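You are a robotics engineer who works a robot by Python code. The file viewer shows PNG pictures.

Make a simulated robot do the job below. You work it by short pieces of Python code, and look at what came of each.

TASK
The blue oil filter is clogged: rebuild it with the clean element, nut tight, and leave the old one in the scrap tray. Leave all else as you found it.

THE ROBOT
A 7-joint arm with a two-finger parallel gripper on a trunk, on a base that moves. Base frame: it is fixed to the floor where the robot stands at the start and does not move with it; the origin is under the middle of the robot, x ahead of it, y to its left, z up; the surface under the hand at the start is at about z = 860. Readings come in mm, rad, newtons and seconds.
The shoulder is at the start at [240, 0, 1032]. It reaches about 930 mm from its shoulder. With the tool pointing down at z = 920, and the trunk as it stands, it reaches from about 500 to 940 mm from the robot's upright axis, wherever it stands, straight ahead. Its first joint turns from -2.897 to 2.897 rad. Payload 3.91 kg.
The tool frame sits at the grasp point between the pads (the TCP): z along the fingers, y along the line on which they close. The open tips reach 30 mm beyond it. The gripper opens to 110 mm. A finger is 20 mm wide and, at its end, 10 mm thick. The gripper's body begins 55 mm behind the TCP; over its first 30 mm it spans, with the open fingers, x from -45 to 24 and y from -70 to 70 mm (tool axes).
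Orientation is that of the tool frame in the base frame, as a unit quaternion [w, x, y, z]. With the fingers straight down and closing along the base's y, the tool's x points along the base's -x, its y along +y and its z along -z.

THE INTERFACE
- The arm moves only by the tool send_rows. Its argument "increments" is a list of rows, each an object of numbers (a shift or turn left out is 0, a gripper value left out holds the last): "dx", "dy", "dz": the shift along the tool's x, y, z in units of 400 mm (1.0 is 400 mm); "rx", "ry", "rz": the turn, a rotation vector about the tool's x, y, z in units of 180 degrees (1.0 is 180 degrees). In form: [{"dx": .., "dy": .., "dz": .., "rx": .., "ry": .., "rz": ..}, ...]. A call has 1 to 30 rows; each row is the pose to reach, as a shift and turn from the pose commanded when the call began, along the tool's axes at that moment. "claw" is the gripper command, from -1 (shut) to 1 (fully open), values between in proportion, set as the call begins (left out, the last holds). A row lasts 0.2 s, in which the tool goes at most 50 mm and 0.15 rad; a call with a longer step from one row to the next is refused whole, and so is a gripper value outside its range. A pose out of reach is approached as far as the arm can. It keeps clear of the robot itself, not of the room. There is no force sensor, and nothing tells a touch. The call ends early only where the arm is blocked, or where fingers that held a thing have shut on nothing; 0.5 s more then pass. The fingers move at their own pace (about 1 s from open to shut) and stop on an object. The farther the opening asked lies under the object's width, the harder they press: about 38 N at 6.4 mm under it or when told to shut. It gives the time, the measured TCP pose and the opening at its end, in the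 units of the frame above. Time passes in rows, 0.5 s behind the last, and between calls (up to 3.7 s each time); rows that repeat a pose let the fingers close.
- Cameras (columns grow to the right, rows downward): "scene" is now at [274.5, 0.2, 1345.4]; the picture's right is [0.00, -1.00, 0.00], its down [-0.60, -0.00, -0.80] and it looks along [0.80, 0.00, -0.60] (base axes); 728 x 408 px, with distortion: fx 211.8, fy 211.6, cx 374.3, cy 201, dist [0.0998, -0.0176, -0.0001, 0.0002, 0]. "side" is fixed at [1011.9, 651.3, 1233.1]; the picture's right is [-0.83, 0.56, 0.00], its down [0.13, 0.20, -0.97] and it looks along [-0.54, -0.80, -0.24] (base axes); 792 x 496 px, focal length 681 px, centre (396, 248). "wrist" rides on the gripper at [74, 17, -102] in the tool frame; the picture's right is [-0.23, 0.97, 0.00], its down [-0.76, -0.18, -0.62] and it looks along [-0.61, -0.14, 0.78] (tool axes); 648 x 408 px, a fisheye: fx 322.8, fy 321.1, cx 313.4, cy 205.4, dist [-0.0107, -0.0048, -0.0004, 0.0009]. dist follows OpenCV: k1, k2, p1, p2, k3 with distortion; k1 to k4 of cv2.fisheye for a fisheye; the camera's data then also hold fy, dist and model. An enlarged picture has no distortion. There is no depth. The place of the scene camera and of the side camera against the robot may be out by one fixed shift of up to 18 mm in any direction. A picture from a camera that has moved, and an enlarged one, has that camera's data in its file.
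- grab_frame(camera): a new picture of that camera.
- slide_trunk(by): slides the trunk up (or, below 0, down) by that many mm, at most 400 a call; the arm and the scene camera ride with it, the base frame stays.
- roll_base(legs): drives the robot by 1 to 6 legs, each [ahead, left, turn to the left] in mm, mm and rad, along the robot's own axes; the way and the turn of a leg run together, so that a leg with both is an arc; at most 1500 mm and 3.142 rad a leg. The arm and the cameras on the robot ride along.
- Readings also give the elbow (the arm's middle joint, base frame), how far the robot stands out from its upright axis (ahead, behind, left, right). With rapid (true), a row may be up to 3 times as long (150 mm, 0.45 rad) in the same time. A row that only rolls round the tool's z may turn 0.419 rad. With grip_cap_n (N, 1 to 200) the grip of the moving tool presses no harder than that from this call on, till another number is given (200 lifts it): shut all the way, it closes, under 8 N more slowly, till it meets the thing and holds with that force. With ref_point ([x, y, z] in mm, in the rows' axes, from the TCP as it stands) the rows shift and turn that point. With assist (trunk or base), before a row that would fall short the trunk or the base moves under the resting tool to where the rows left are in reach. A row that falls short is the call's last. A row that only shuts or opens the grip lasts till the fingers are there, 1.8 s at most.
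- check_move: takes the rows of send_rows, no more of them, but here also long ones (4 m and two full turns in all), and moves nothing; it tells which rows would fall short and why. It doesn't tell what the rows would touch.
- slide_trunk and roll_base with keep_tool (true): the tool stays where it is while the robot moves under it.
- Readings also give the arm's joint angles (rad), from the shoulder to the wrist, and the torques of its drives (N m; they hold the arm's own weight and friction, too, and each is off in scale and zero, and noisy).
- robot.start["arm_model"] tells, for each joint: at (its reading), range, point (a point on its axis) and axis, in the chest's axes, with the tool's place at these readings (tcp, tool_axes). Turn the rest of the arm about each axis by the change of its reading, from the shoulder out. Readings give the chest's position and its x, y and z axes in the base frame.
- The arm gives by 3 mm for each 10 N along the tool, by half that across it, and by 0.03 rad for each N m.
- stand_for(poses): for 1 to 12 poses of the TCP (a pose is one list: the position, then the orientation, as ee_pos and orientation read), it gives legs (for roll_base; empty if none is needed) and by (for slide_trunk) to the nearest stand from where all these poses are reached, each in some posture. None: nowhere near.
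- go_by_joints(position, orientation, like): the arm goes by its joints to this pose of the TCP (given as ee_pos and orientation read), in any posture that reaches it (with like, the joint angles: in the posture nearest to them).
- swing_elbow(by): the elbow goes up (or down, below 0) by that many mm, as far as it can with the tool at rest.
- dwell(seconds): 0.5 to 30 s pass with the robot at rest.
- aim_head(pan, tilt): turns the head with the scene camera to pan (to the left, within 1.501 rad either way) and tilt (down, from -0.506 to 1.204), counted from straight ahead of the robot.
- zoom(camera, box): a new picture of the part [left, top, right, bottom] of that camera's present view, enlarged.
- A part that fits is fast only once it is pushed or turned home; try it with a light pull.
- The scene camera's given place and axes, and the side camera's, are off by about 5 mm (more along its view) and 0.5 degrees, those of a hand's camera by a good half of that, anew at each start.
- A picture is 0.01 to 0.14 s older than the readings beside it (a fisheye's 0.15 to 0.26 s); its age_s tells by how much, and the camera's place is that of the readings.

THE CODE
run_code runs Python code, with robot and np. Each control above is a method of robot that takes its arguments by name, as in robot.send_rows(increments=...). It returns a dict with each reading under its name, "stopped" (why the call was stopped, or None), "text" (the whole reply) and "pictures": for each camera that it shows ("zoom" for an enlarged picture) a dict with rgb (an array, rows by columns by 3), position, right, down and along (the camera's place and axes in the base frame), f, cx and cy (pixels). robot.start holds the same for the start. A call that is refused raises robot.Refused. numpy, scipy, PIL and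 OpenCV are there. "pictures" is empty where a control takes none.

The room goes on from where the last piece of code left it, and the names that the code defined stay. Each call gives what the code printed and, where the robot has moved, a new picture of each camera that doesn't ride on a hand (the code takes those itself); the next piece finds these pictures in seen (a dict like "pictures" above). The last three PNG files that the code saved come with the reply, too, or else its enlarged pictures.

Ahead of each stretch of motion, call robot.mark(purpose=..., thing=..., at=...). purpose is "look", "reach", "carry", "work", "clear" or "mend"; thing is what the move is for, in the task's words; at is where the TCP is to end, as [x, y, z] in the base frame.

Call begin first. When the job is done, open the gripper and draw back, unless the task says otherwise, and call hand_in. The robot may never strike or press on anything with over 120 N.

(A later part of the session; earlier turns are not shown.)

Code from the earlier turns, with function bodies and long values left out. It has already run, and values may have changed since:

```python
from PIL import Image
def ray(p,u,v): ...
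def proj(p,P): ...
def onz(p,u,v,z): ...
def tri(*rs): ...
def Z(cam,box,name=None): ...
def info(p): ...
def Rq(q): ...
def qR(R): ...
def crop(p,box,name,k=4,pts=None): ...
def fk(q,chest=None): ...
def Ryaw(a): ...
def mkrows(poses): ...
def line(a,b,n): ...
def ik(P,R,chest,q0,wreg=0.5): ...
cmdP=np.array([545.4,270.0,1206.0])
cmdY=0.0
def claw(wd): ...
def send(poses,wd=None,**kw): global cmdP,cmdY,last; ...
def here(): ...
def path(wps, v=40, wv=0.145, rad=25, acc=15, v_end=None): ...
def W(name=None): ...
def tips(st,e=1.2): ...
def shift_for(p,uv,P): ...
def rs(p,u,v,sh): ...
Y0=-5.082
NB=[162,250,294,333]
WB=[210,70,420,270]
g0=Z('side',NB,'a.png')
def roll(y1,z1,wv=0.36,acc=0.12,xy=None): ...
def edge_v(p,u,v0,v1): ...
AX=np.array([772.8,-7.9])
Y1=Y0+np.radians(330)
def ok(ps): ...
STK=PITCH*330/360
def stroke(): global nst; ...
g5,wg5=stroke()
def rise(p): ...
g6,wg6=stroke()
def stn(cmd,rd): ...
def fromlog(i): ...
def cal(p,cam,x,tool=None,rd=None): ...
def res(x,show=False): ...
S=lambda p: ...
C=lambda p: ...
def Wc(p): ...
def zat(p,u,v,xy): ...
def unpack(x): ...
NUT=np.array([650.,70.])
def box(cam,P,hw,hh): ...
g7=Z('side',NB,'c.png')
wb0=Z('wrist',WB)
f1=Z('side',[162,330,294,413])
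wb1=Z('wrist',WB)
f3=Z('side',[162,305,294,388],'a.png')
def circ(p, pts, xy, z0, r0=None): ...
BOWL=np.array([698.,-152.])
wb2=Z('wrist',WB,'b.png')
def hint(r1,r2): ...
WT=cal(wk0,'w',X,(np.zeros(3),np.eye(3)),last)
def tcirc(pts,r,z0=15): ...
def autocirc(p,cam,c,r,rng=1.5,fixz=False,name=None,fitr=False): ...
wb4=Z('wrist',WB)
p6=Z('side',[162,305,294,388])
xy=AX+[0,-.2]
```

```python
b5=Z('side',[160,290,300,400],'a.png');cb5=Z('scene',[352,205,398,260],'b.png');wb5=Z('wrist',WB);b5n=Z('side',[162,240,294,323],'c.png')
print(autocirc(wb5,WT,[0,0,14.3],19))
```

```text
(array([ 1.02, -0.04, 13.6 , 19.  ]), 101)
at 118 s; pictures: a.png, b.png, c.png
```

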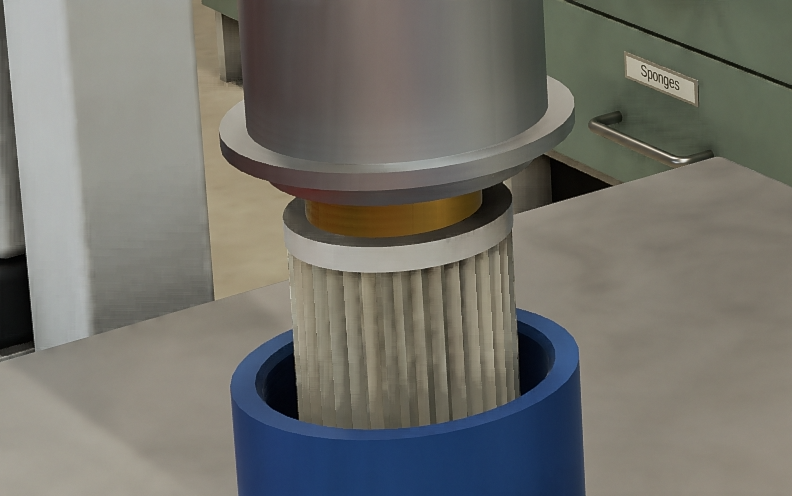

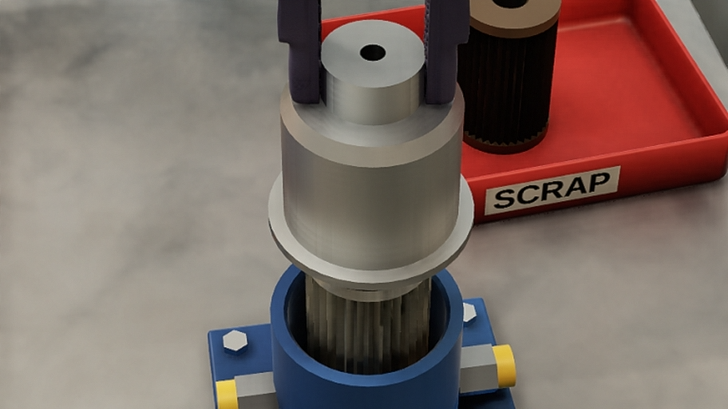

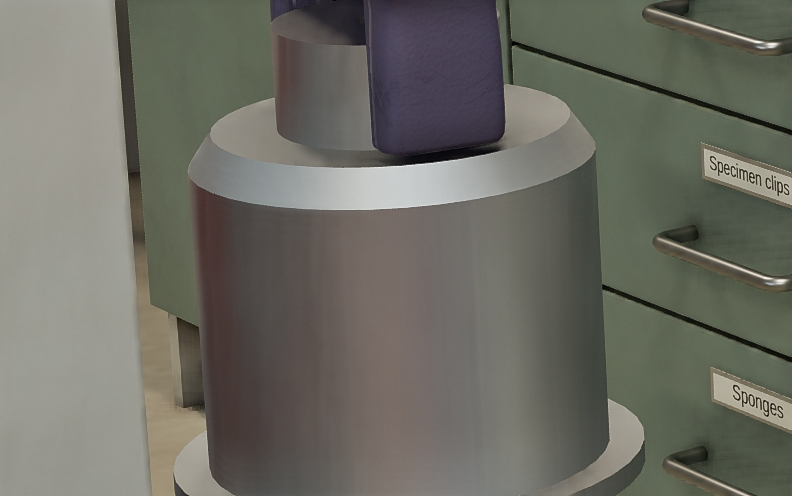

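```python
def mid(p,a,b):
    o,d1=ray(p,*a);o,d2=ray(p,*b);d=d1/np.linalg.norm(d1[:2])+d2/np.linalg.norm(d2[:2]);return o,d/np.linalg.norm(d)
fl=hint(mid(S(b5),(219,131),(574,104)),mid(C(cb5),(268,210),(474,210)))
ho=hint(mid(S(b5),(231,389),(579,353)),mid(C(cb5),(271,312),(463,312)))
sh=hint(mid(S(b5n),(188,173),(596,148)),mid(C(cb5),(280,112),(464,112)))
print(fl,sh,ho,fl-ho,sh-ho)
for c,r in (([772.7,-8.2,934],40),([771,-9,996],40),([771,-9,1074],19)):
    print(autocirc(cb5,C(cb5),c,r,rng=2,fixz=True,fitr=True),autocirc(b5,S(b5),c,r,rng=2,fixz=True,fitr=True) if r>20 else '')
```

```text
[770.492  -9.521] [770.436  -9.446] [772.591  -8.442] [-2.1   -1.079] [-2.155 -1.004]
(array([772.61,  -8.27, 934.  ,  39.98]), 75) (array([772.73,  -8.48, 933.73,  40.  ]), 84)
(array([770.89,  -9.38, 996.54,  40.08]), 74) (array([770.38, -10.04, 996.08,  40.02]), 68)
(array([ 770.02,   -9.34, 1074.  ,   19.  ]), 100)
at 118 s; pictures: none, as the robot has not moved
```

```python
xy=xy+[2.0,1.0]
robot.mark(purpose='carry',thing='filter bowl',at=[*xy,1027])
send([[*xy,z,0] for z in (1084,1077,1072)])
b6=Z('side',[160,290,300,400],'a.png');cb6=Z('scene',[352,205,398,260],'b.png')
for c,r in (([772.7,-8.2,980.3],40),):
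    a=autocirc(cb6,C(cb6),c,r,rng=2,fixz=True,fitr=True);b=autocirc(b6,S(b6),c,r,rng=2,fixz=True,fitr=True);print(a,b)
    o1=C(cb6)['position'];o2=S(b6)['position'];print(hint((o1,a[0][:3]-o1),(o2,b[0][:3]-o2)))
```

```text
t 118.9 stop None cmd [ 774.8   -7.1 1072. ] 0.0 pos [774.9, -7.1, 1070.8] rot err [0. 0. 0.] w 36.9
   q [0.974, 1.887, -1.431, 1.824, -1.23, 1.62, -2.26] tau [0.17, 17.3, 8.75, -2.61, 0.03, -0.01, -0.09] elbow [517.8, -261.7, 1245.6] chest [200.7, -0.3, 1130.4]
(array([  773.82,    -8.31, -2768.3 ,    40.03]), 79) (array([774.03,  -8.  , 980.22,  39.99]), 70)
[773.92   -8.311]
at 119 s; pictures: scene, side, a.png, b.png
```

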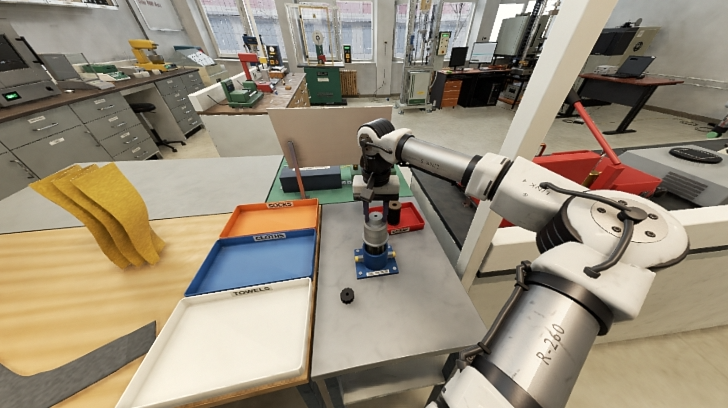

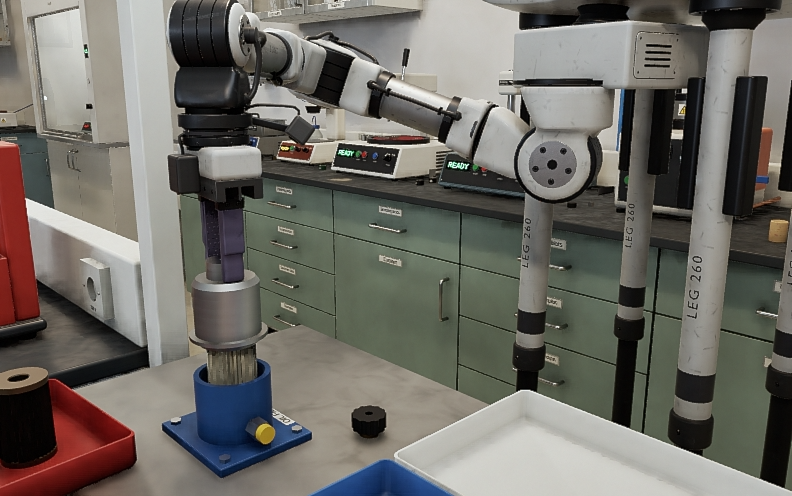

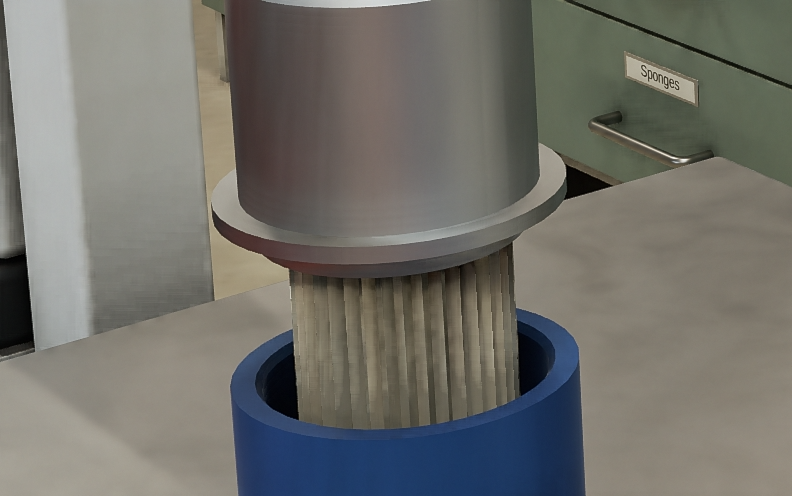

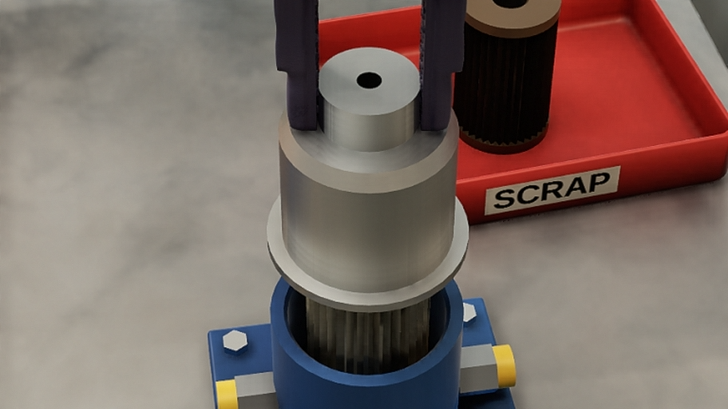

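```python
xy=np.array([773.8,-7.2])
r=send([[*xy,z,0] for z in (1070,1067,1064,1060,1056)])
assert r['ee_pos'][2]<1059
r=send([[*xy,z,0] for z in (1052,1046,1040,1036,1033,1030,1028,1026.8)])
b7=Z('side',[162,330,294,413]);wb7=Z('wrist',WB)
Image.fromarray(np.hstack([f1['rgb'][:,150:700],b7['rgb'][:,150:700]])).save('a.png')
Image.fromarray(np.hstack([wb0['rgb'],wb7['rgb']])).save('b.png')
```

```text
t 120.3 stop None cmd [ 773.8   -7.2 1056. ] 0.0 pos [774.3, -5.9, 1055.8] rot err [0. 0. 0.] w 36.9
   q [0.977, 1.868, -1.454, 1.847, -1.255, 1.599, -2.251] tau [0.63, 16.69, 8.44, -2.21, -0.04, -0.09, -0.08] elbow [522.2, -265.0, 1242.9] chest [200.9, -0.3, 1130.3]
t 122.0 stop None cmd [ 773.8   -7.2 1026.8] 0.0 pos [773.2, -6.9, 1029.7] rot err [ 0.     0.    -0.002] w 36.9
   q [0.976, 1.847, -1.504, 1.868, -1.288, 1.552, -2.243] tau [-1.17, 15.13, 6.28, -0.92, -0.07, -0.38, 0.0] elbow [523.1, -267.3, 1230.5] chest [200.4, -0.5, 1130.8]
at 122 s; pictures: scene, side, a.png, b.png
```

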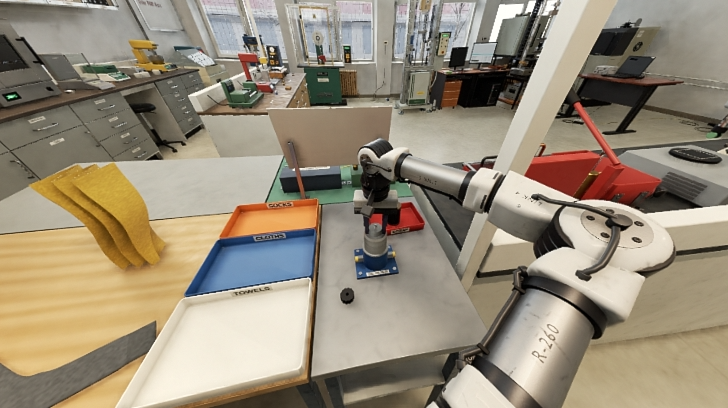

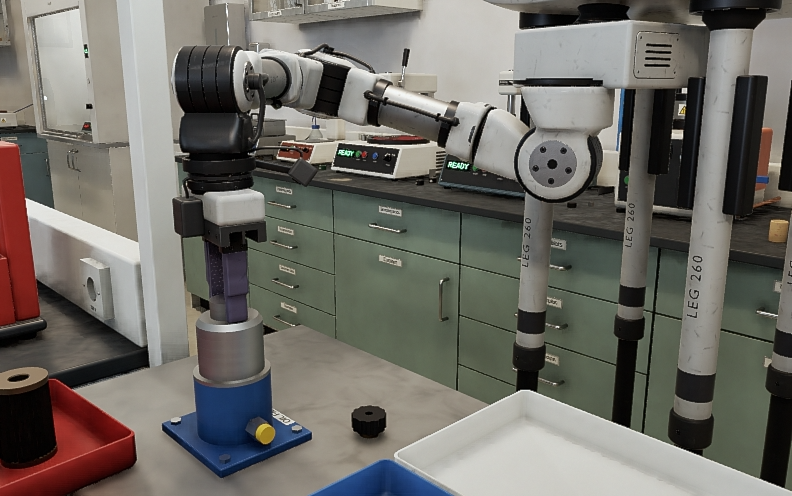

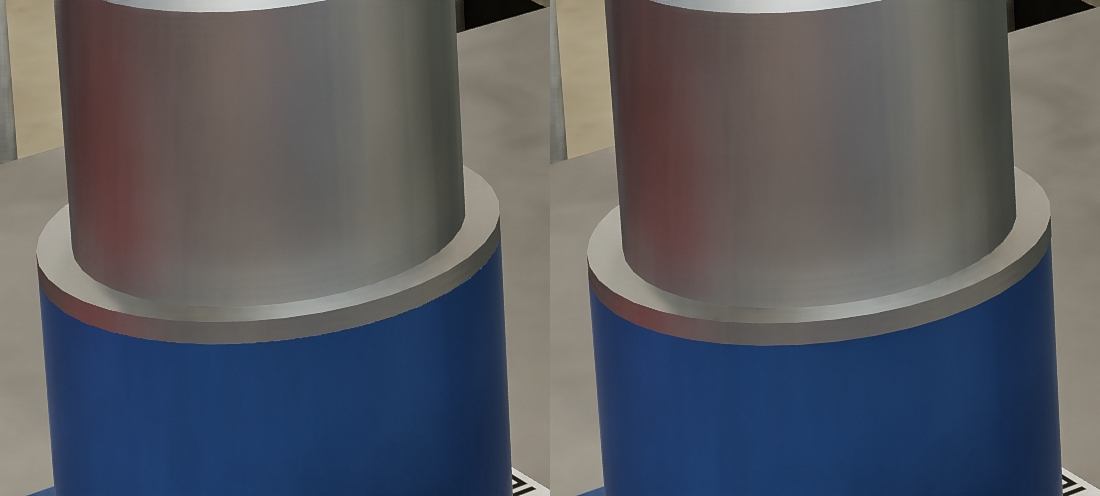

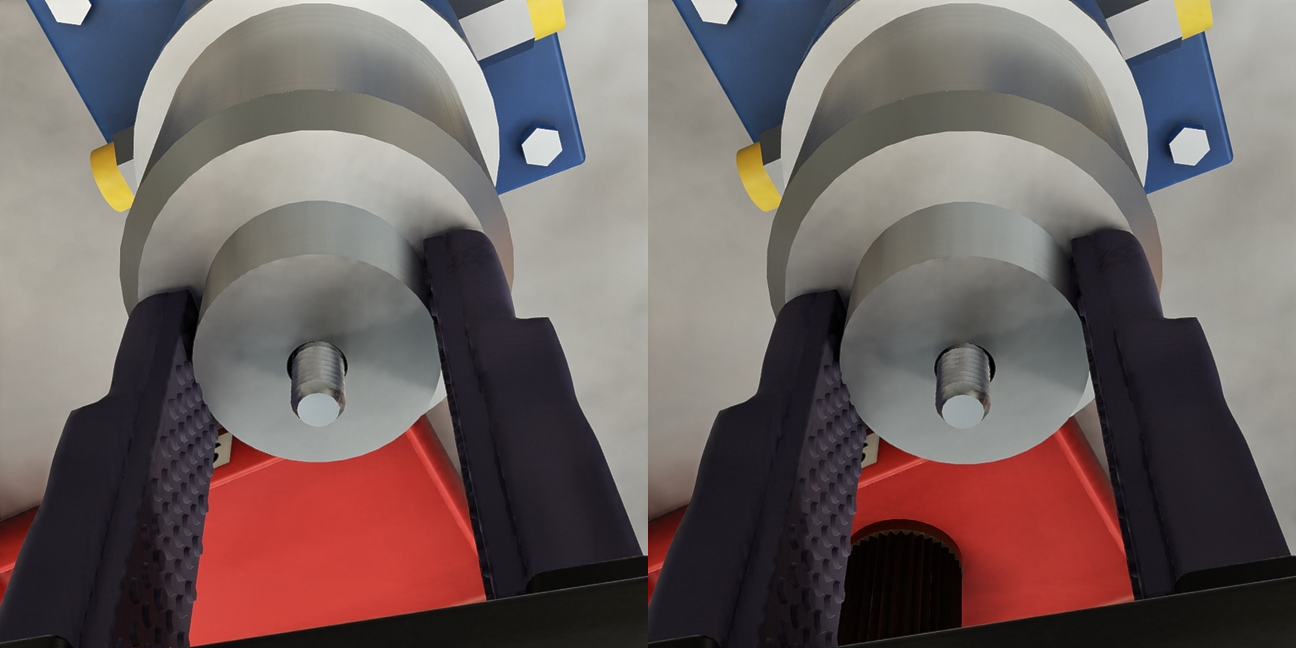

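```python
robot.mark(purpose='clear',thing='filter bowl',at=[*xy,1029])
send([[*xy,1028.5,0]]*3,wd=58)
robot.mark(purpose='reach',thing='nut',at=[*NUT,892])
send(ok(path([[*xy,1085,0],[NUT[0],NUT[1]+.5,1075,Y1],[NUT[0],NUT[1]+.5,892,Y1]],rad=55,v_end=8)))
```

```text
t 122.7 stop None cmd [ 773.8   -7.2 1028.5] 0.0 pos [774.5, -6.2, 1027.8] rot err [0. 0. 0.] w 57.9
   q [0.977, 1.845, -1.506, 1.869, -1.29, 1.552, -2.243] tau [0.09, 15.84, 7.51, -1.77, -0.07, -0.05, -0.07] elbow [523.4, -265.3, 1231.1] chest [200.6, -0.2, 1130.6]
t 125.7 stop None cmd [650.   70.5 892. ] 0.678 pos [650.1, 71.1, 892.0] rot err [-0.003 -0.003 -0.001] w 57.9
   q [0.935, 1.669, -1.719, 2.3, -1.6, 1.396, -2.459] tau [0.13, 13.96, 6.98, 0.66, -0.02, -0.07, -0.05] elbow [541.8, -269.4, 1157.5] chest [200.7, -0.3, 1130.1]
at 126 s; pictures: scene, side
```

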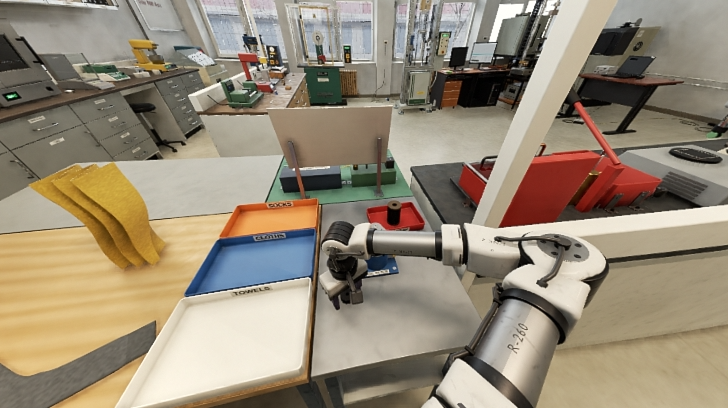

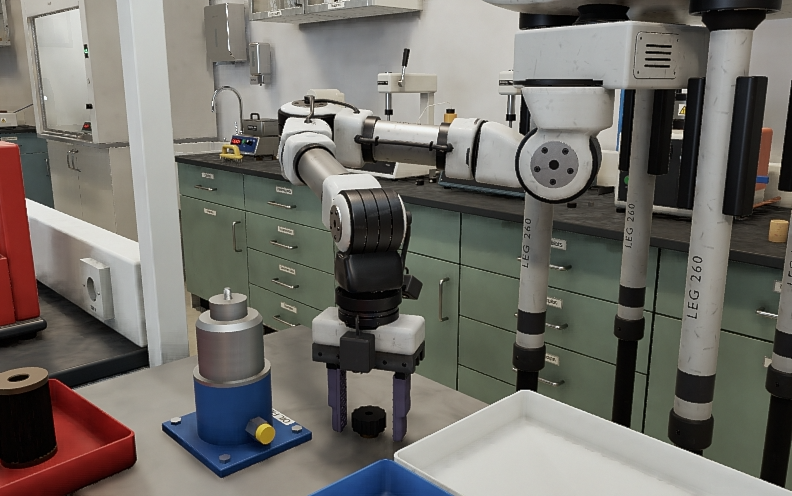

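```python
wn3=Z('wrist',WB);g9=Z('side',NB);n3=Z('side',box('side',[*NUT,875],66,41),'c.png')
Image.fromarray(np.hstack([wg6['rgb'],wn3['rgb']])).save('b.png')
Image.fromarray(np.hstack([g7['rgb'][:,150:700],g9['rgb'][:,150:700]])).save('a.png')
```

```text
at 126 s; pictures: c.png, b.png, a.png
```

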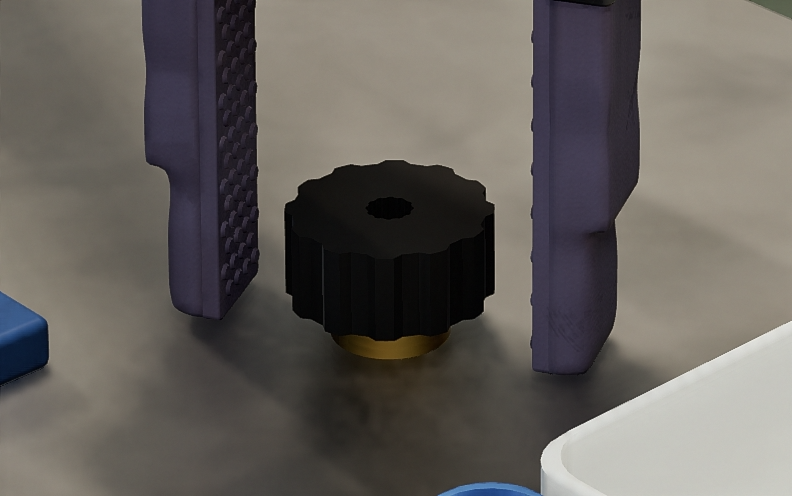

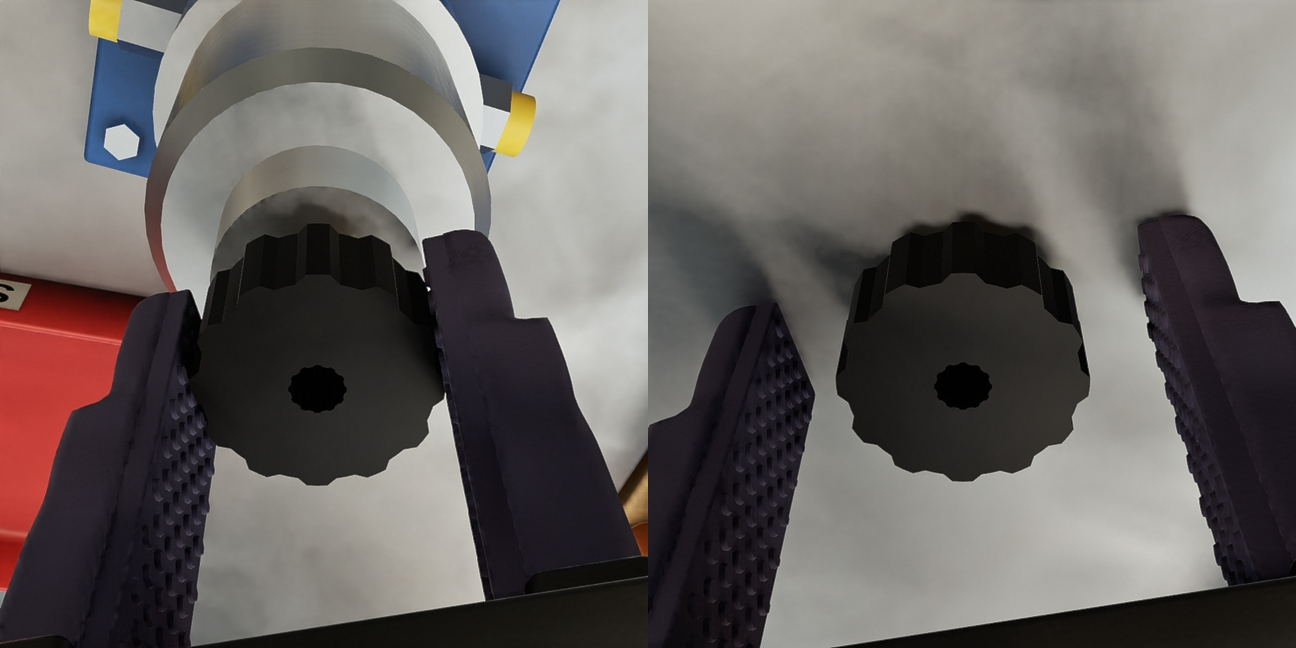

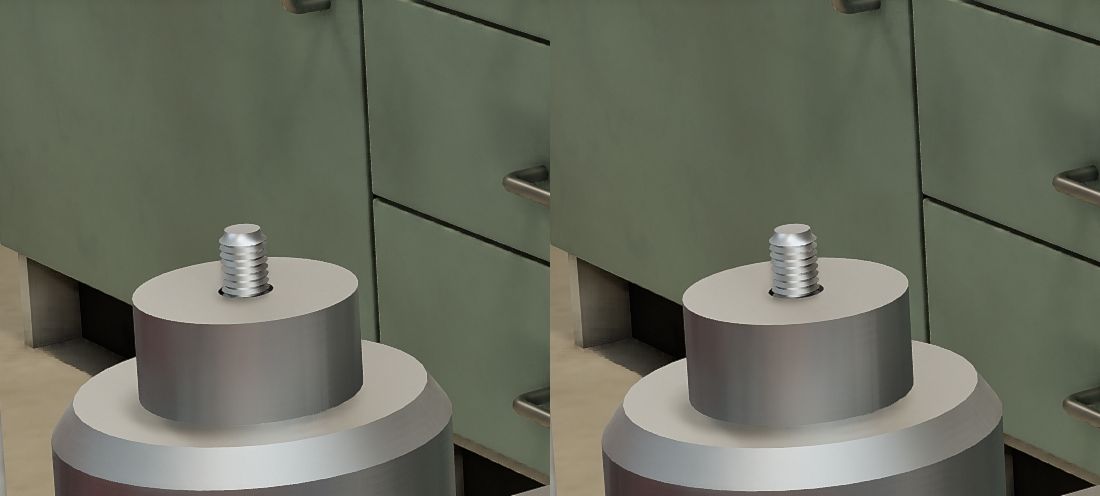

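```python
send([here()],wd=0)
xy=np.array([773.0,-7.8])
robot.mark(purpose='carry',thing='nut',at=[*xy,1063])
send(ok(path([[*cmdP[:2],1092,Y1],[*xy,1092,Y1],[*xy,1063,Y1]],rad=55,acc=12,v_end=5)))
```

```text
t 126.9 stop None cmd [650.   70.5 892. ] 0.678 pos [650.0, 71.2, 892.5] rot err [-0.003 -0.003 -0.001] w 36.6
   q [0.935, 1.669, -1.719, 2.3, -1.6, 1.396, -2.459] tau [0.08, 14.02, 6.83, 0.39, 0.02, -0.02, -0.09] elbow [541.8, -269.4, 1157.5] chest [200.6, -0.3, 1130.1]
t 130.1 stop None cmd [ 773.    -7.8 1063. ] 0.678 pos [773.4, -5.6, 1063.8] rot err [-0.002 -0.001  0.001] w 36.6
   q [0.962, 1.792, -1.381, 1.838, -1.304, 1.693, -2.906] tau [0.57, 16.23, 7.67, -1.59, -0.08, -0.09, -0.08] elbow [527.3, -268.7, 1216.8] chest [200.7, -0.3, 1130.1]
at 130 s; pictures: scene, side
```

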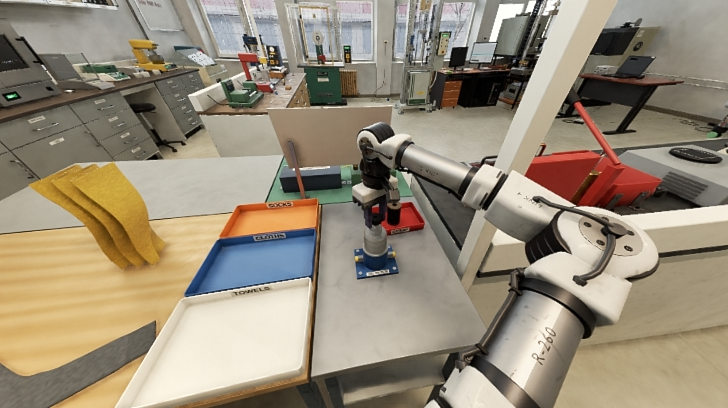

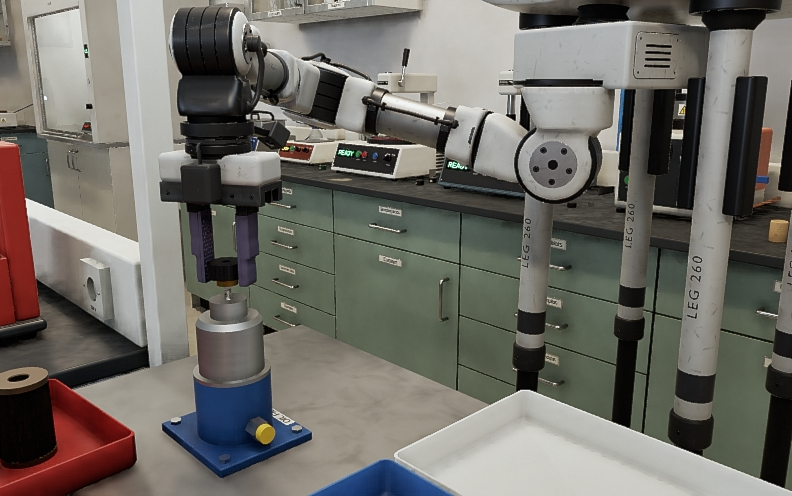

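```python
h0=Z('side',NB,'a.png');ch0=Z('scene',[355,200,395,245],'b.png');wh0=Z('wrist',WB,'c.png')
```

```text
at 130 s; pictures: a.png, b.png, c.png
```

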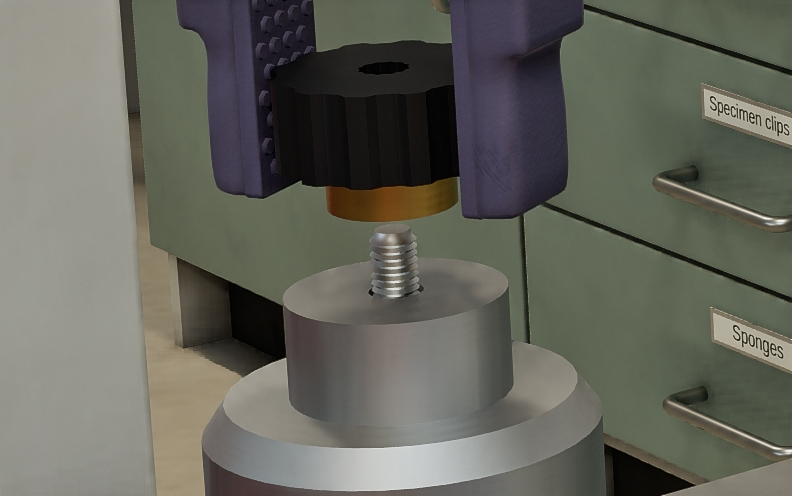

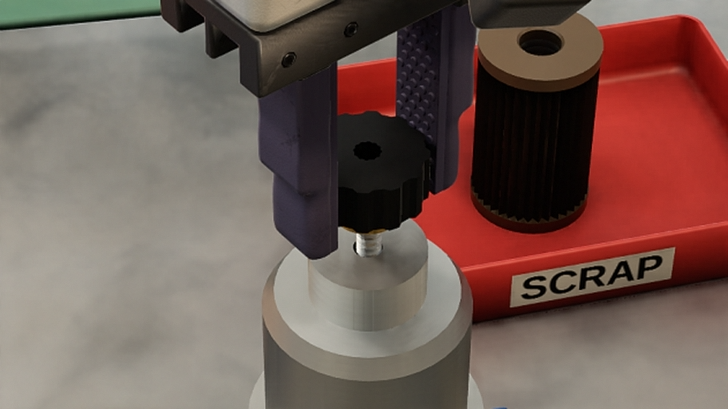

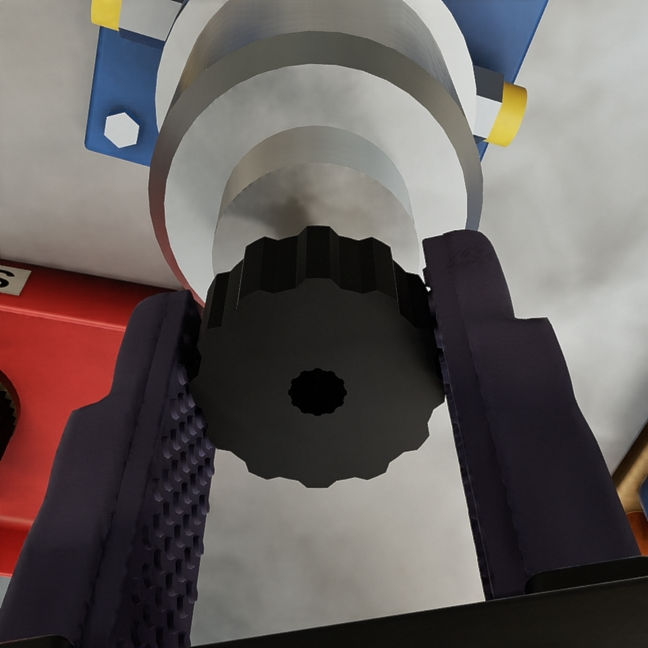

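```python
xy=np.array([773.0,-8.3])
def nutrise(p):
    # lower edge of the brass collar, middle columns
    def e(q):
        a=q['rgb'][180:330,385:400].astype(float).mean(1);s=a[:,0]-a[:,2]
        i=np.argmax(s>25);return 180+i
    return round((e(g0)-e(p))/5.55,2)
print(nutrise(g5),nutrise(g6),nutrise(h0))
robot.mark(purpose='carry',thing='nut',at=[*xy,1051])
send([[*xy,z,Y1] for z in (1060.5,1057.5,1054.5,1052.5,1051)])
h1=Z('side',NB,'a.png');print('rise',nutrise(h1))
assert nutrise(h1)<7.2
robot.mark(purpose='work',thing='nut',at=[*xy,1049.6])
send(ok(roll(Y0,1049.6,wv=0.33,acc=0.11)))
h2=Z('side',NB,'b.png');wh2=Z('wrist',WB,'c.png');print('rise',nutrise(h2))
```

```text
4.68 7.57 16.04
t 131.2 stop None cmd [ 773.    -8.3 1051. ] 0.678 pos [772.6, -7.7, 1053.4] rot err [-0.003 -0.003  0.001] w 36.6
   q [0.967, 1.777, -1.395, 1.85, -1.323, 1.679, -2.904] tau [0.76, 15.19, 6.04, -0.96, 0.15, 0.37, -0.12] elbow [529.6, -267.6, 1209.6] chest [200.5, -0.2, 1130.2]
rise 5.05
t 135.6 stop None cmd [ 773.    -8.3 1049.6] -5.082 pos [774.4, -7.5, 1050.4] rot err [-0.002 -0.001 -0.005] w 36.6
   q [0.986, 1.934, -1.51, 1.85, -1.208, 1.527, 2.813] tau [1.48, 14.99, 5.29, -2.21, -0.05, 0.26, -0.08] elbow [514.8, -258.2, 1260.2] chest [200.4, -0.1, 1128.7]
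rise 3.96
at 136 s; pictures: scene, side, a.png, b.png, c.png
```

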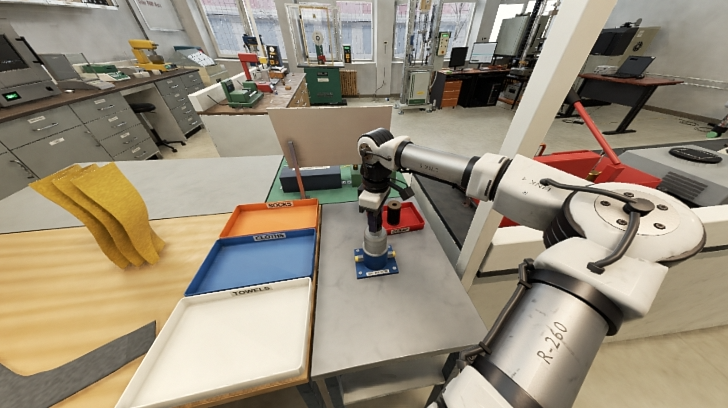

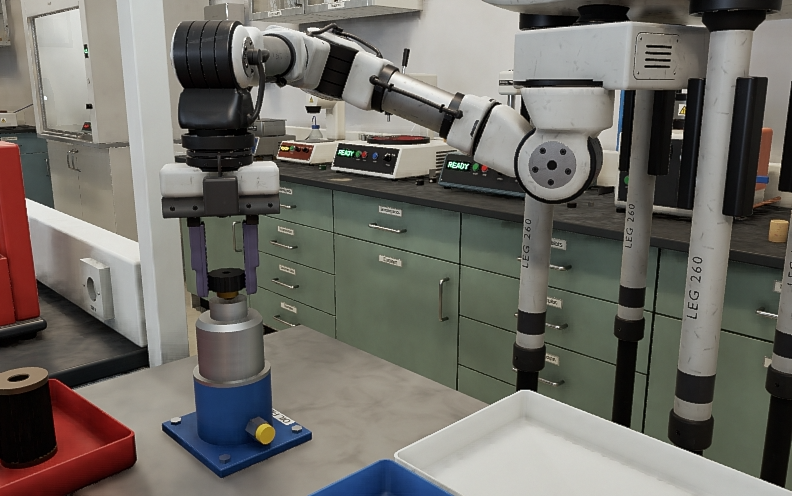

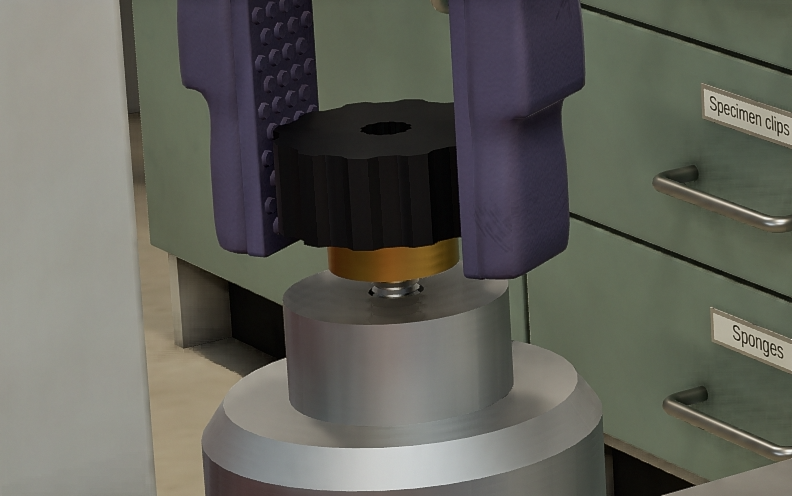

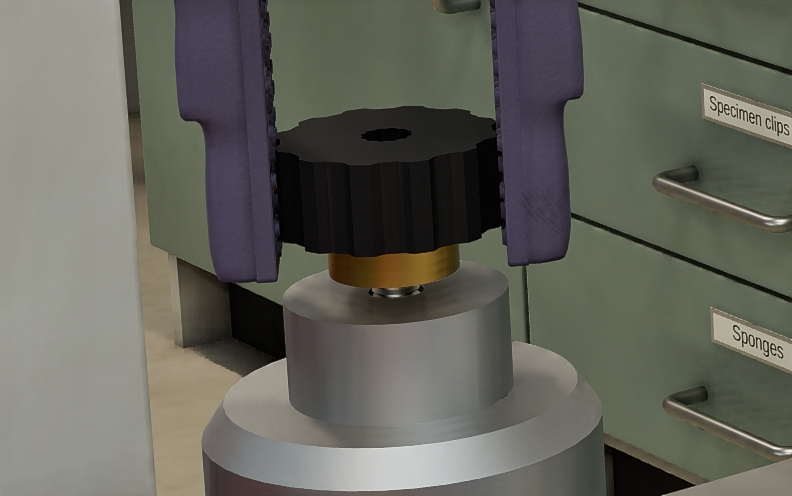

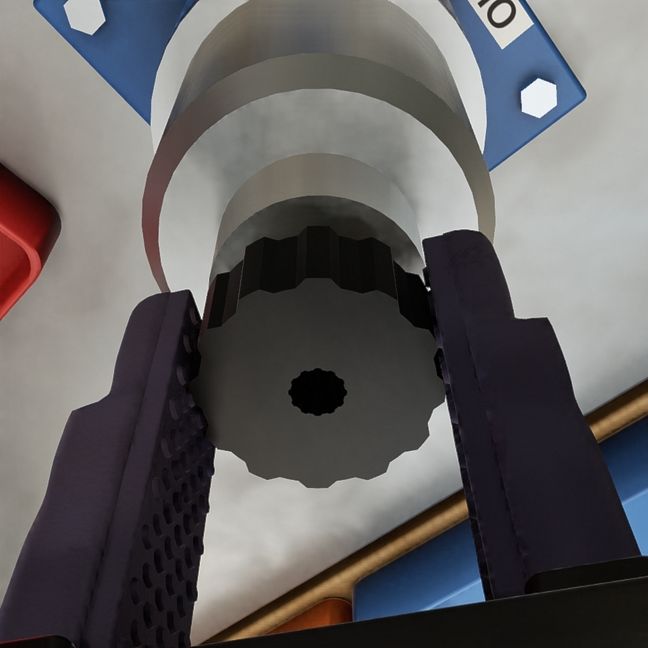

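```python
xy=np.array([773.0,-8.0]);gap=5.0-STK
for i in range(3):
    z=1048+gap
    robot.mark(purpose='work',thing='nut',at=[*xy,z-STK-.5])
    send([here()]+roll(Y1,z,wv=0.41,acc=0.14,xy=xy),wd=50)
    send([here()],wd=0)
    send(ok(roll(Y0,z-STK-.5,wv=0.4,acc=0.14)))
    gap-=STK
    h=Z('side',NB,'a.png');print('expected',round(gap,2),'seen',nutrise(h))
    if abs(nutrise(h)-gap)>.45: break
wh3=Z('wrist',WB,'b.png')
```

```text
t 139.6 stop None cmd [ 773.    -8.  1051.9] 0.678 pos [772.5, -8.1, 1051.7] rot err [ 0.001 -0.004  0.001] w 50.5
   q [0.953, 1.703, -1.34, 1.852, -1.375, 1.749, -2.89] tau [0.4, 16.45, 7.72, -1.43, -0.09, 0.04, -0.12] elbow [535.3, -268.9, 1186.9] chest [200.7, -0.2, 1129.2]
t 140.6 stop None cmd [ 773.    -8.  1051.9] 0.678 pos [772.4, -8.2, 1051.7] rot err [ 0.001 -0.004  0.003] w 36.7
   q [0.953, 1.703, -1.34, 1.852, -1.377, 1.749, -2.89] tau [0.44, 16.9, 7.8, -1.36, -0.16, 0.01, -0.09] elbow [535.3, -268.9, 1186.9] chest [200.7, -0.1, 1129.2]
t 144.4 stop None cmd [ 773.    -8.  1050.2] -5.082 pos [773.4, -7.0, 1051.1] rot err [ 0.003 -0.001 -0.003] w 36.7
   q [0.986, 1.922, -1.503, 1.852, -1.215, 1.534, 2.813] tau [0.46, 15.54, 6.39, -1.83, 0.08, -0.11, -0.08] elbow [515.4, -265.1, 1257.9] chest [200.0, -0.7, 1130.4]
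expected 2.71 seen 2.7
t 148.5 stop None cmd [ 773.    -8.  1050.7] 0.678 pos [772.6, -7.6, 1050.9] rot err [ 0.003 -0.001  0.006] w 50.7
   q [0.953, 1.691, -1.332, 1.854, -1.384, 1.761, -2.89] tau [0.0, 16.99, 7.58, -0.97, -0.01, -0.04, -0.04] elbow [535.7, -276.1, 1178.4] chest [199.8, -0.5, 1129.6]
t 149.4 stop None cmd [ 773.    -8.  1050.7] 0.678 pos [772.6, -7.5, 1050.8] rot err [ 0.003 -0.001  0.001] w 36.7
   q [0.953, 1.691, -1.332, 1.854, -1.384, 1.761, -2.889] tau [0.12, 17.05, 7.82, -1.05, -0.01, -0.03, -0.11] elbow [537.3, -268.5, 1181.2] chest [199.8, -0.5, 1129.6]
t 153.2 stop None cmd [ 773.    -8.  1049.1] -5.082 pos [773.6, -7.9, 1050.6] rot err [-0.001  0.002 -0.003] w 36.7
   q [0.99, 1.965, -1.538, 1.852, -1.18, 1.492, 2.796] tau [-0.45, 15.27, 6.44, -2.14, 0.31, -0.16, -0.12] elbow [514.4, -258.6, 1268.5] chest [201.0, -1.3, 1129.9]
expected 1.56 seen 1.62
t 157.2 stop None cmd [ 773.    -8.  1049.6] 0.678 pos [772.0, -7.8, 1050.9] rot err [-0.004 -0.001  0.004] w 50.2
   q [0.946, 1.672, -1.321, 1.855, -1.401, 1.782, -2.883] tau [0.0, 17.47, 7.54, -0.58, -0.09, 0.06, -0.04] elbow [536.6, -266.9, 1174.4] chest [201.2, -1.3, 1129.5]
t 158.3 stop None cmd [ 773.    -8.  1049.6] 0.678 pos [772.2, -8.0, 1050.8] rot err [-0.004 -0.001  0.004] w 36.8
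   q [0.946, 1.672, -1.323, 1.855, -1.403, 1.782, -2.882] tau [0.17, 16.96, 7.85, -0.69, 0.02, -0.05, -0.08] elbow [536.6, -266.9, 1174.4] chest [201.2, -1.3, 1129.5]
t 162.1 stop None cmd [ 773.    -8.  1047.9] -5.082 pos [773.5, -7.1, 1049.3] rot err [-0.003  0.001 -0.006] w 36.8
   q [0.988, 1.957, -1.534, 1.855, -1.194, 1.499, 2.806] tau [-0.74, 14.96, 7.02, -1.68, 0.32, -0.73, -0.1] elbow [511.2, -259.1, 1269.2] chest [200.8, -1.5, 1129.6]
expected 0.42 seen 0.36
at 162 s; pictures: scene, side, a.png, b.png
```

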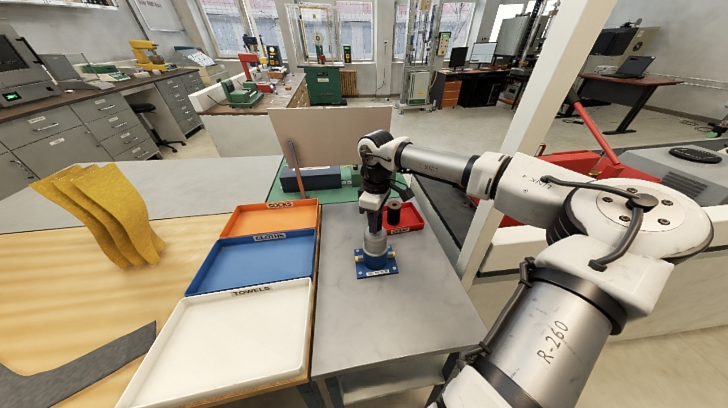

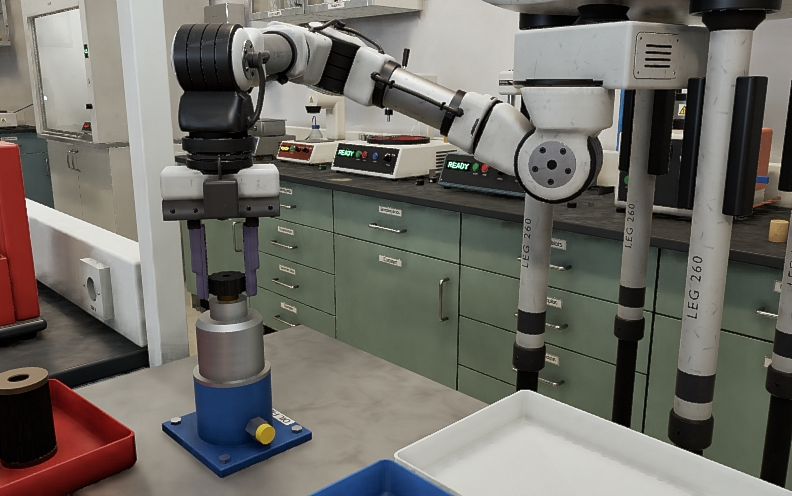

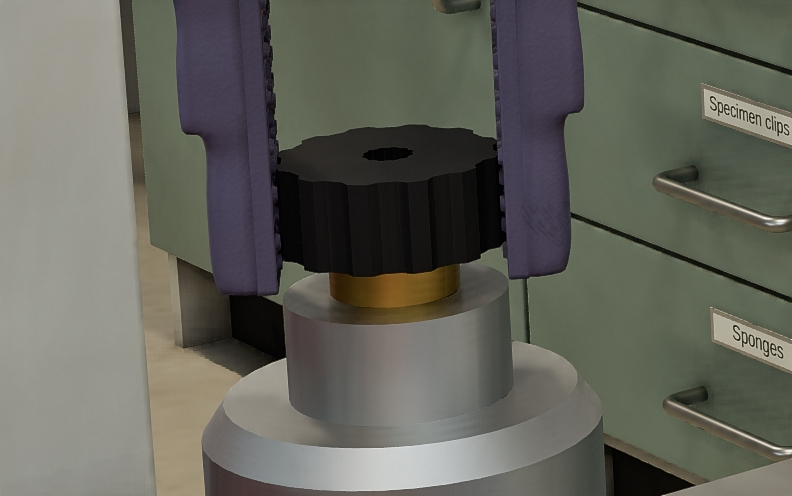

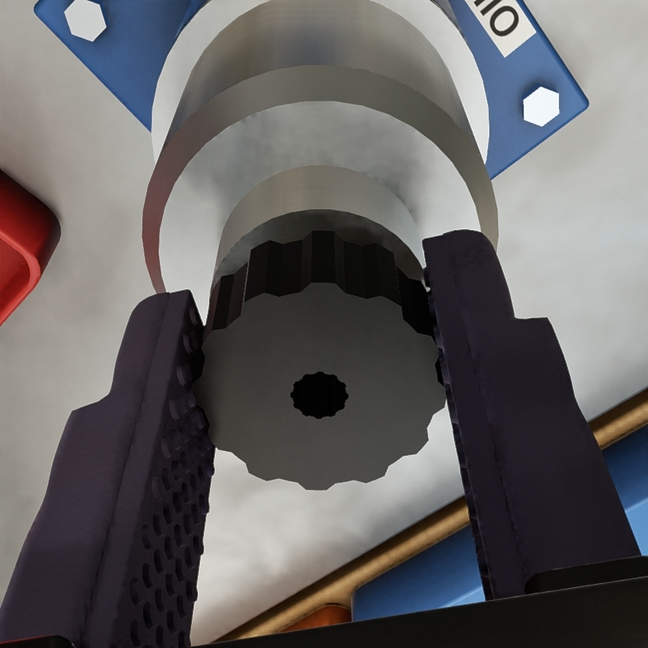

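```python
Y2=Y0+np.radians(210)
robot.mark(purpose='work',thing='nut',at=[*xy,1047.8])
send([here()]+roll(Y2,1048.4,wv=0.41,acc=0.14,xy=xy),wd=50)
send([here()],wd=0)
wt0=Z('wrist',WB)
r=send(roll(Y2-np.radians(122),1047.8,wv=0.3,acc=0.08))
ht=Z('side',NB,'a.png');wt1=Z('wrist',WB);print(nutrise(ht))
Image.fromarray((255*(np.hstack([wt0['rgb'],wt1['rgb']])/255.)**.7).astype(np.uint8)).save('b.png')
```

```text
t 165.4 stop None cmd [ 773.    -8.  1048.4] -1.417 pos [773.7, -7.3, 1049.0] rot err [ 0.     0.    -0.001] w 49.8
   q [0.965, 1.752, -1.386, 1.854, -1.342, 1.696, -0.806] tau [-0.26, 16.46, 8.12, -1.73, 0.1, 0.03, -0.06] elbow [529.7, -271.2, 1199.4] chest [201.2, -1.4, 1129.6]
t 166.3 stop None cmd [ 773.    -8.  1048.4] -1.417 pos [774.0, -6.6, 1048.3] rot err [ 0.    -0.003 -0.001] w 36.6
   q [0.963, 1.751, -1.384, 1.852, -1.344, 1.696, -0.806] tau [0.35, 16.94, 7.9, -0.98, -0.07, -0.16, -0.07] elbow [531.7, -269.8, 1201.6] chest [201.2, -1.3, 1129.7]
t 168.7 stop None cmd [ 773.    -8.  1047.8] -3.546 pos [773.5, -7.4, 1048.3] rot err [ 0.002 -0.     0.002] w 36.6
   q [0.984, 1.904, -1.496, 1.857, -1.23, 1.546, 1.283] tau [0.16, 15.92, 6.21, -2.66, -0.05, 0.21, 0.04] elbow [517.2, -261.8, 1249.9] chest [201.1, -1.3, 1129.8]
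17.12
at 169 s; pictures: scene, side, a.png, b.png
```

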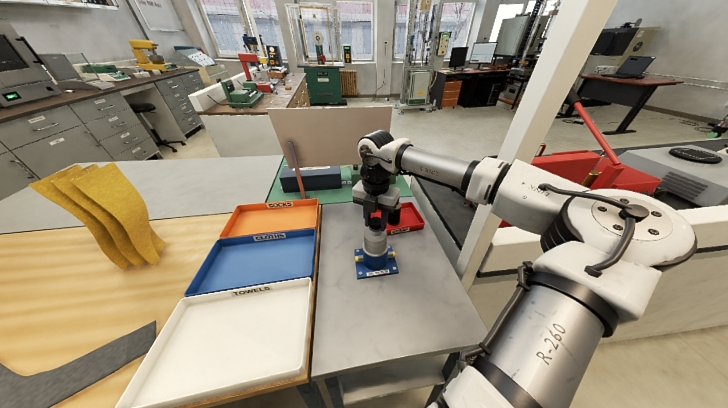

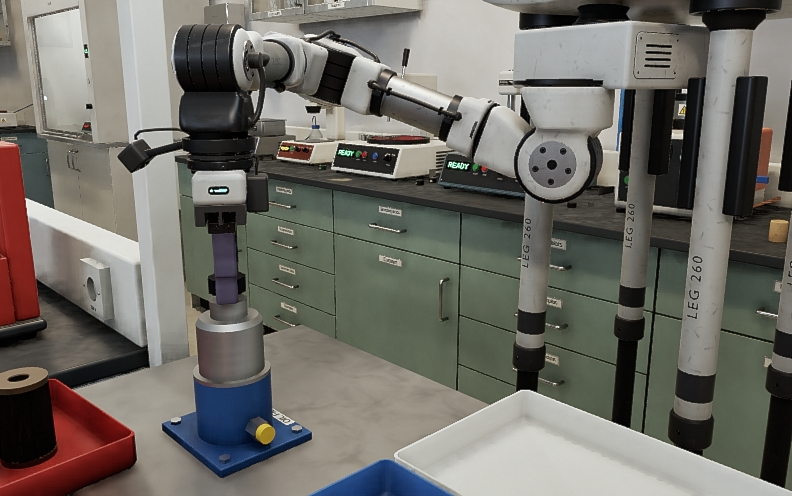

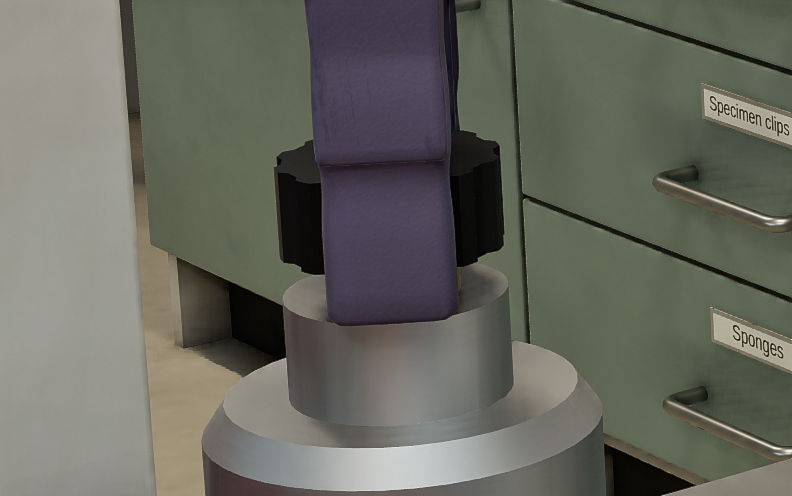

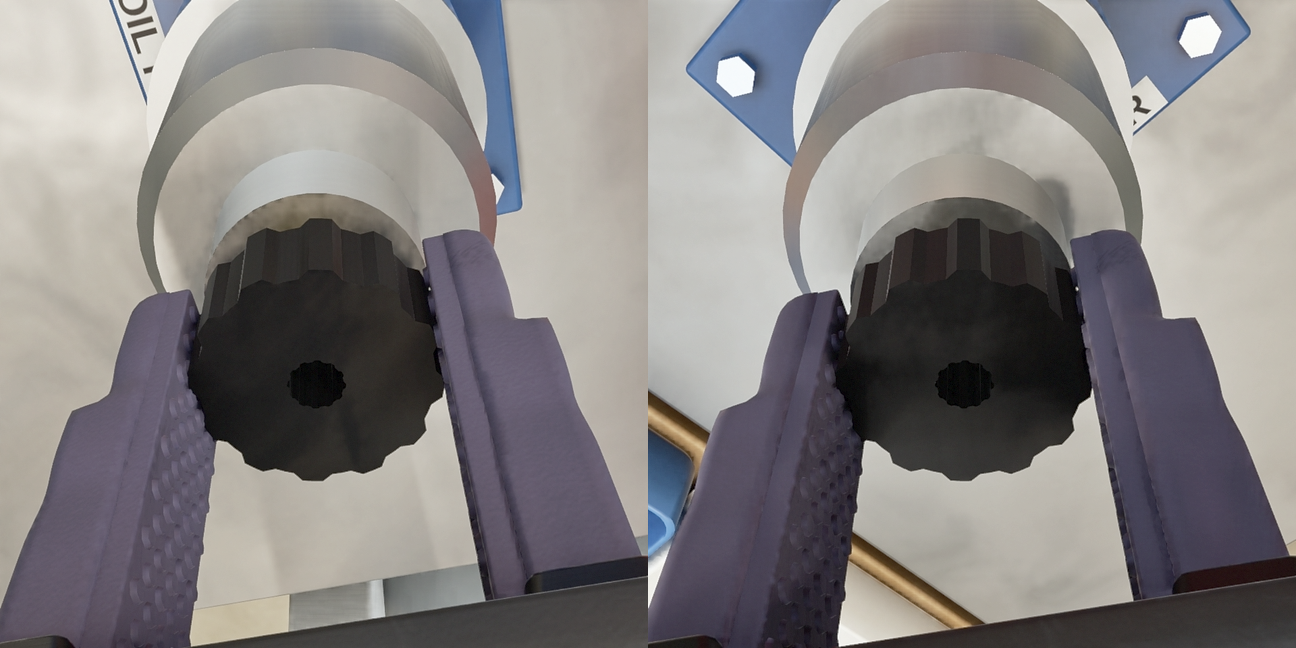

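```python
y=cmdY
r=send([[*xy,1047.8,y-np.radians(a)] for a in (4,8,12)])
wt2=Z('wrist',WB);ht2=Z('side',NB)
Image.fromarray((255*(np.hstack([wt1['rgb'],wt2['rgb']])/255.)**.7).astype(np.uint8)).save('b.png')
Image.fromarray(np.hstack([p['rgb'][110:340,260:520] for p in (g0,ht,ht2)])).resize((1560,460),Image.BICUBIC).save('a.png')
```

```text
t 169.6 stop None cmd [ 773.    -8.  1047.8] -3.756 pos [773.6, -7.3, 1048.3] rot err [-0.002  0.001  0.011] w 36.7
   q [0.986, 1.927, -1.513, 1.857, -1.213, 1.524, 1.477] tau [0.62, 16.24, 7.43, -2.61, -0.06, -0.17, 0.31] elbow [515.0, -261.5, 1257.0] chest [201.2, -1.3, 1129.7]
at 170 s; pictures: scene, side, b.png, a.png
```

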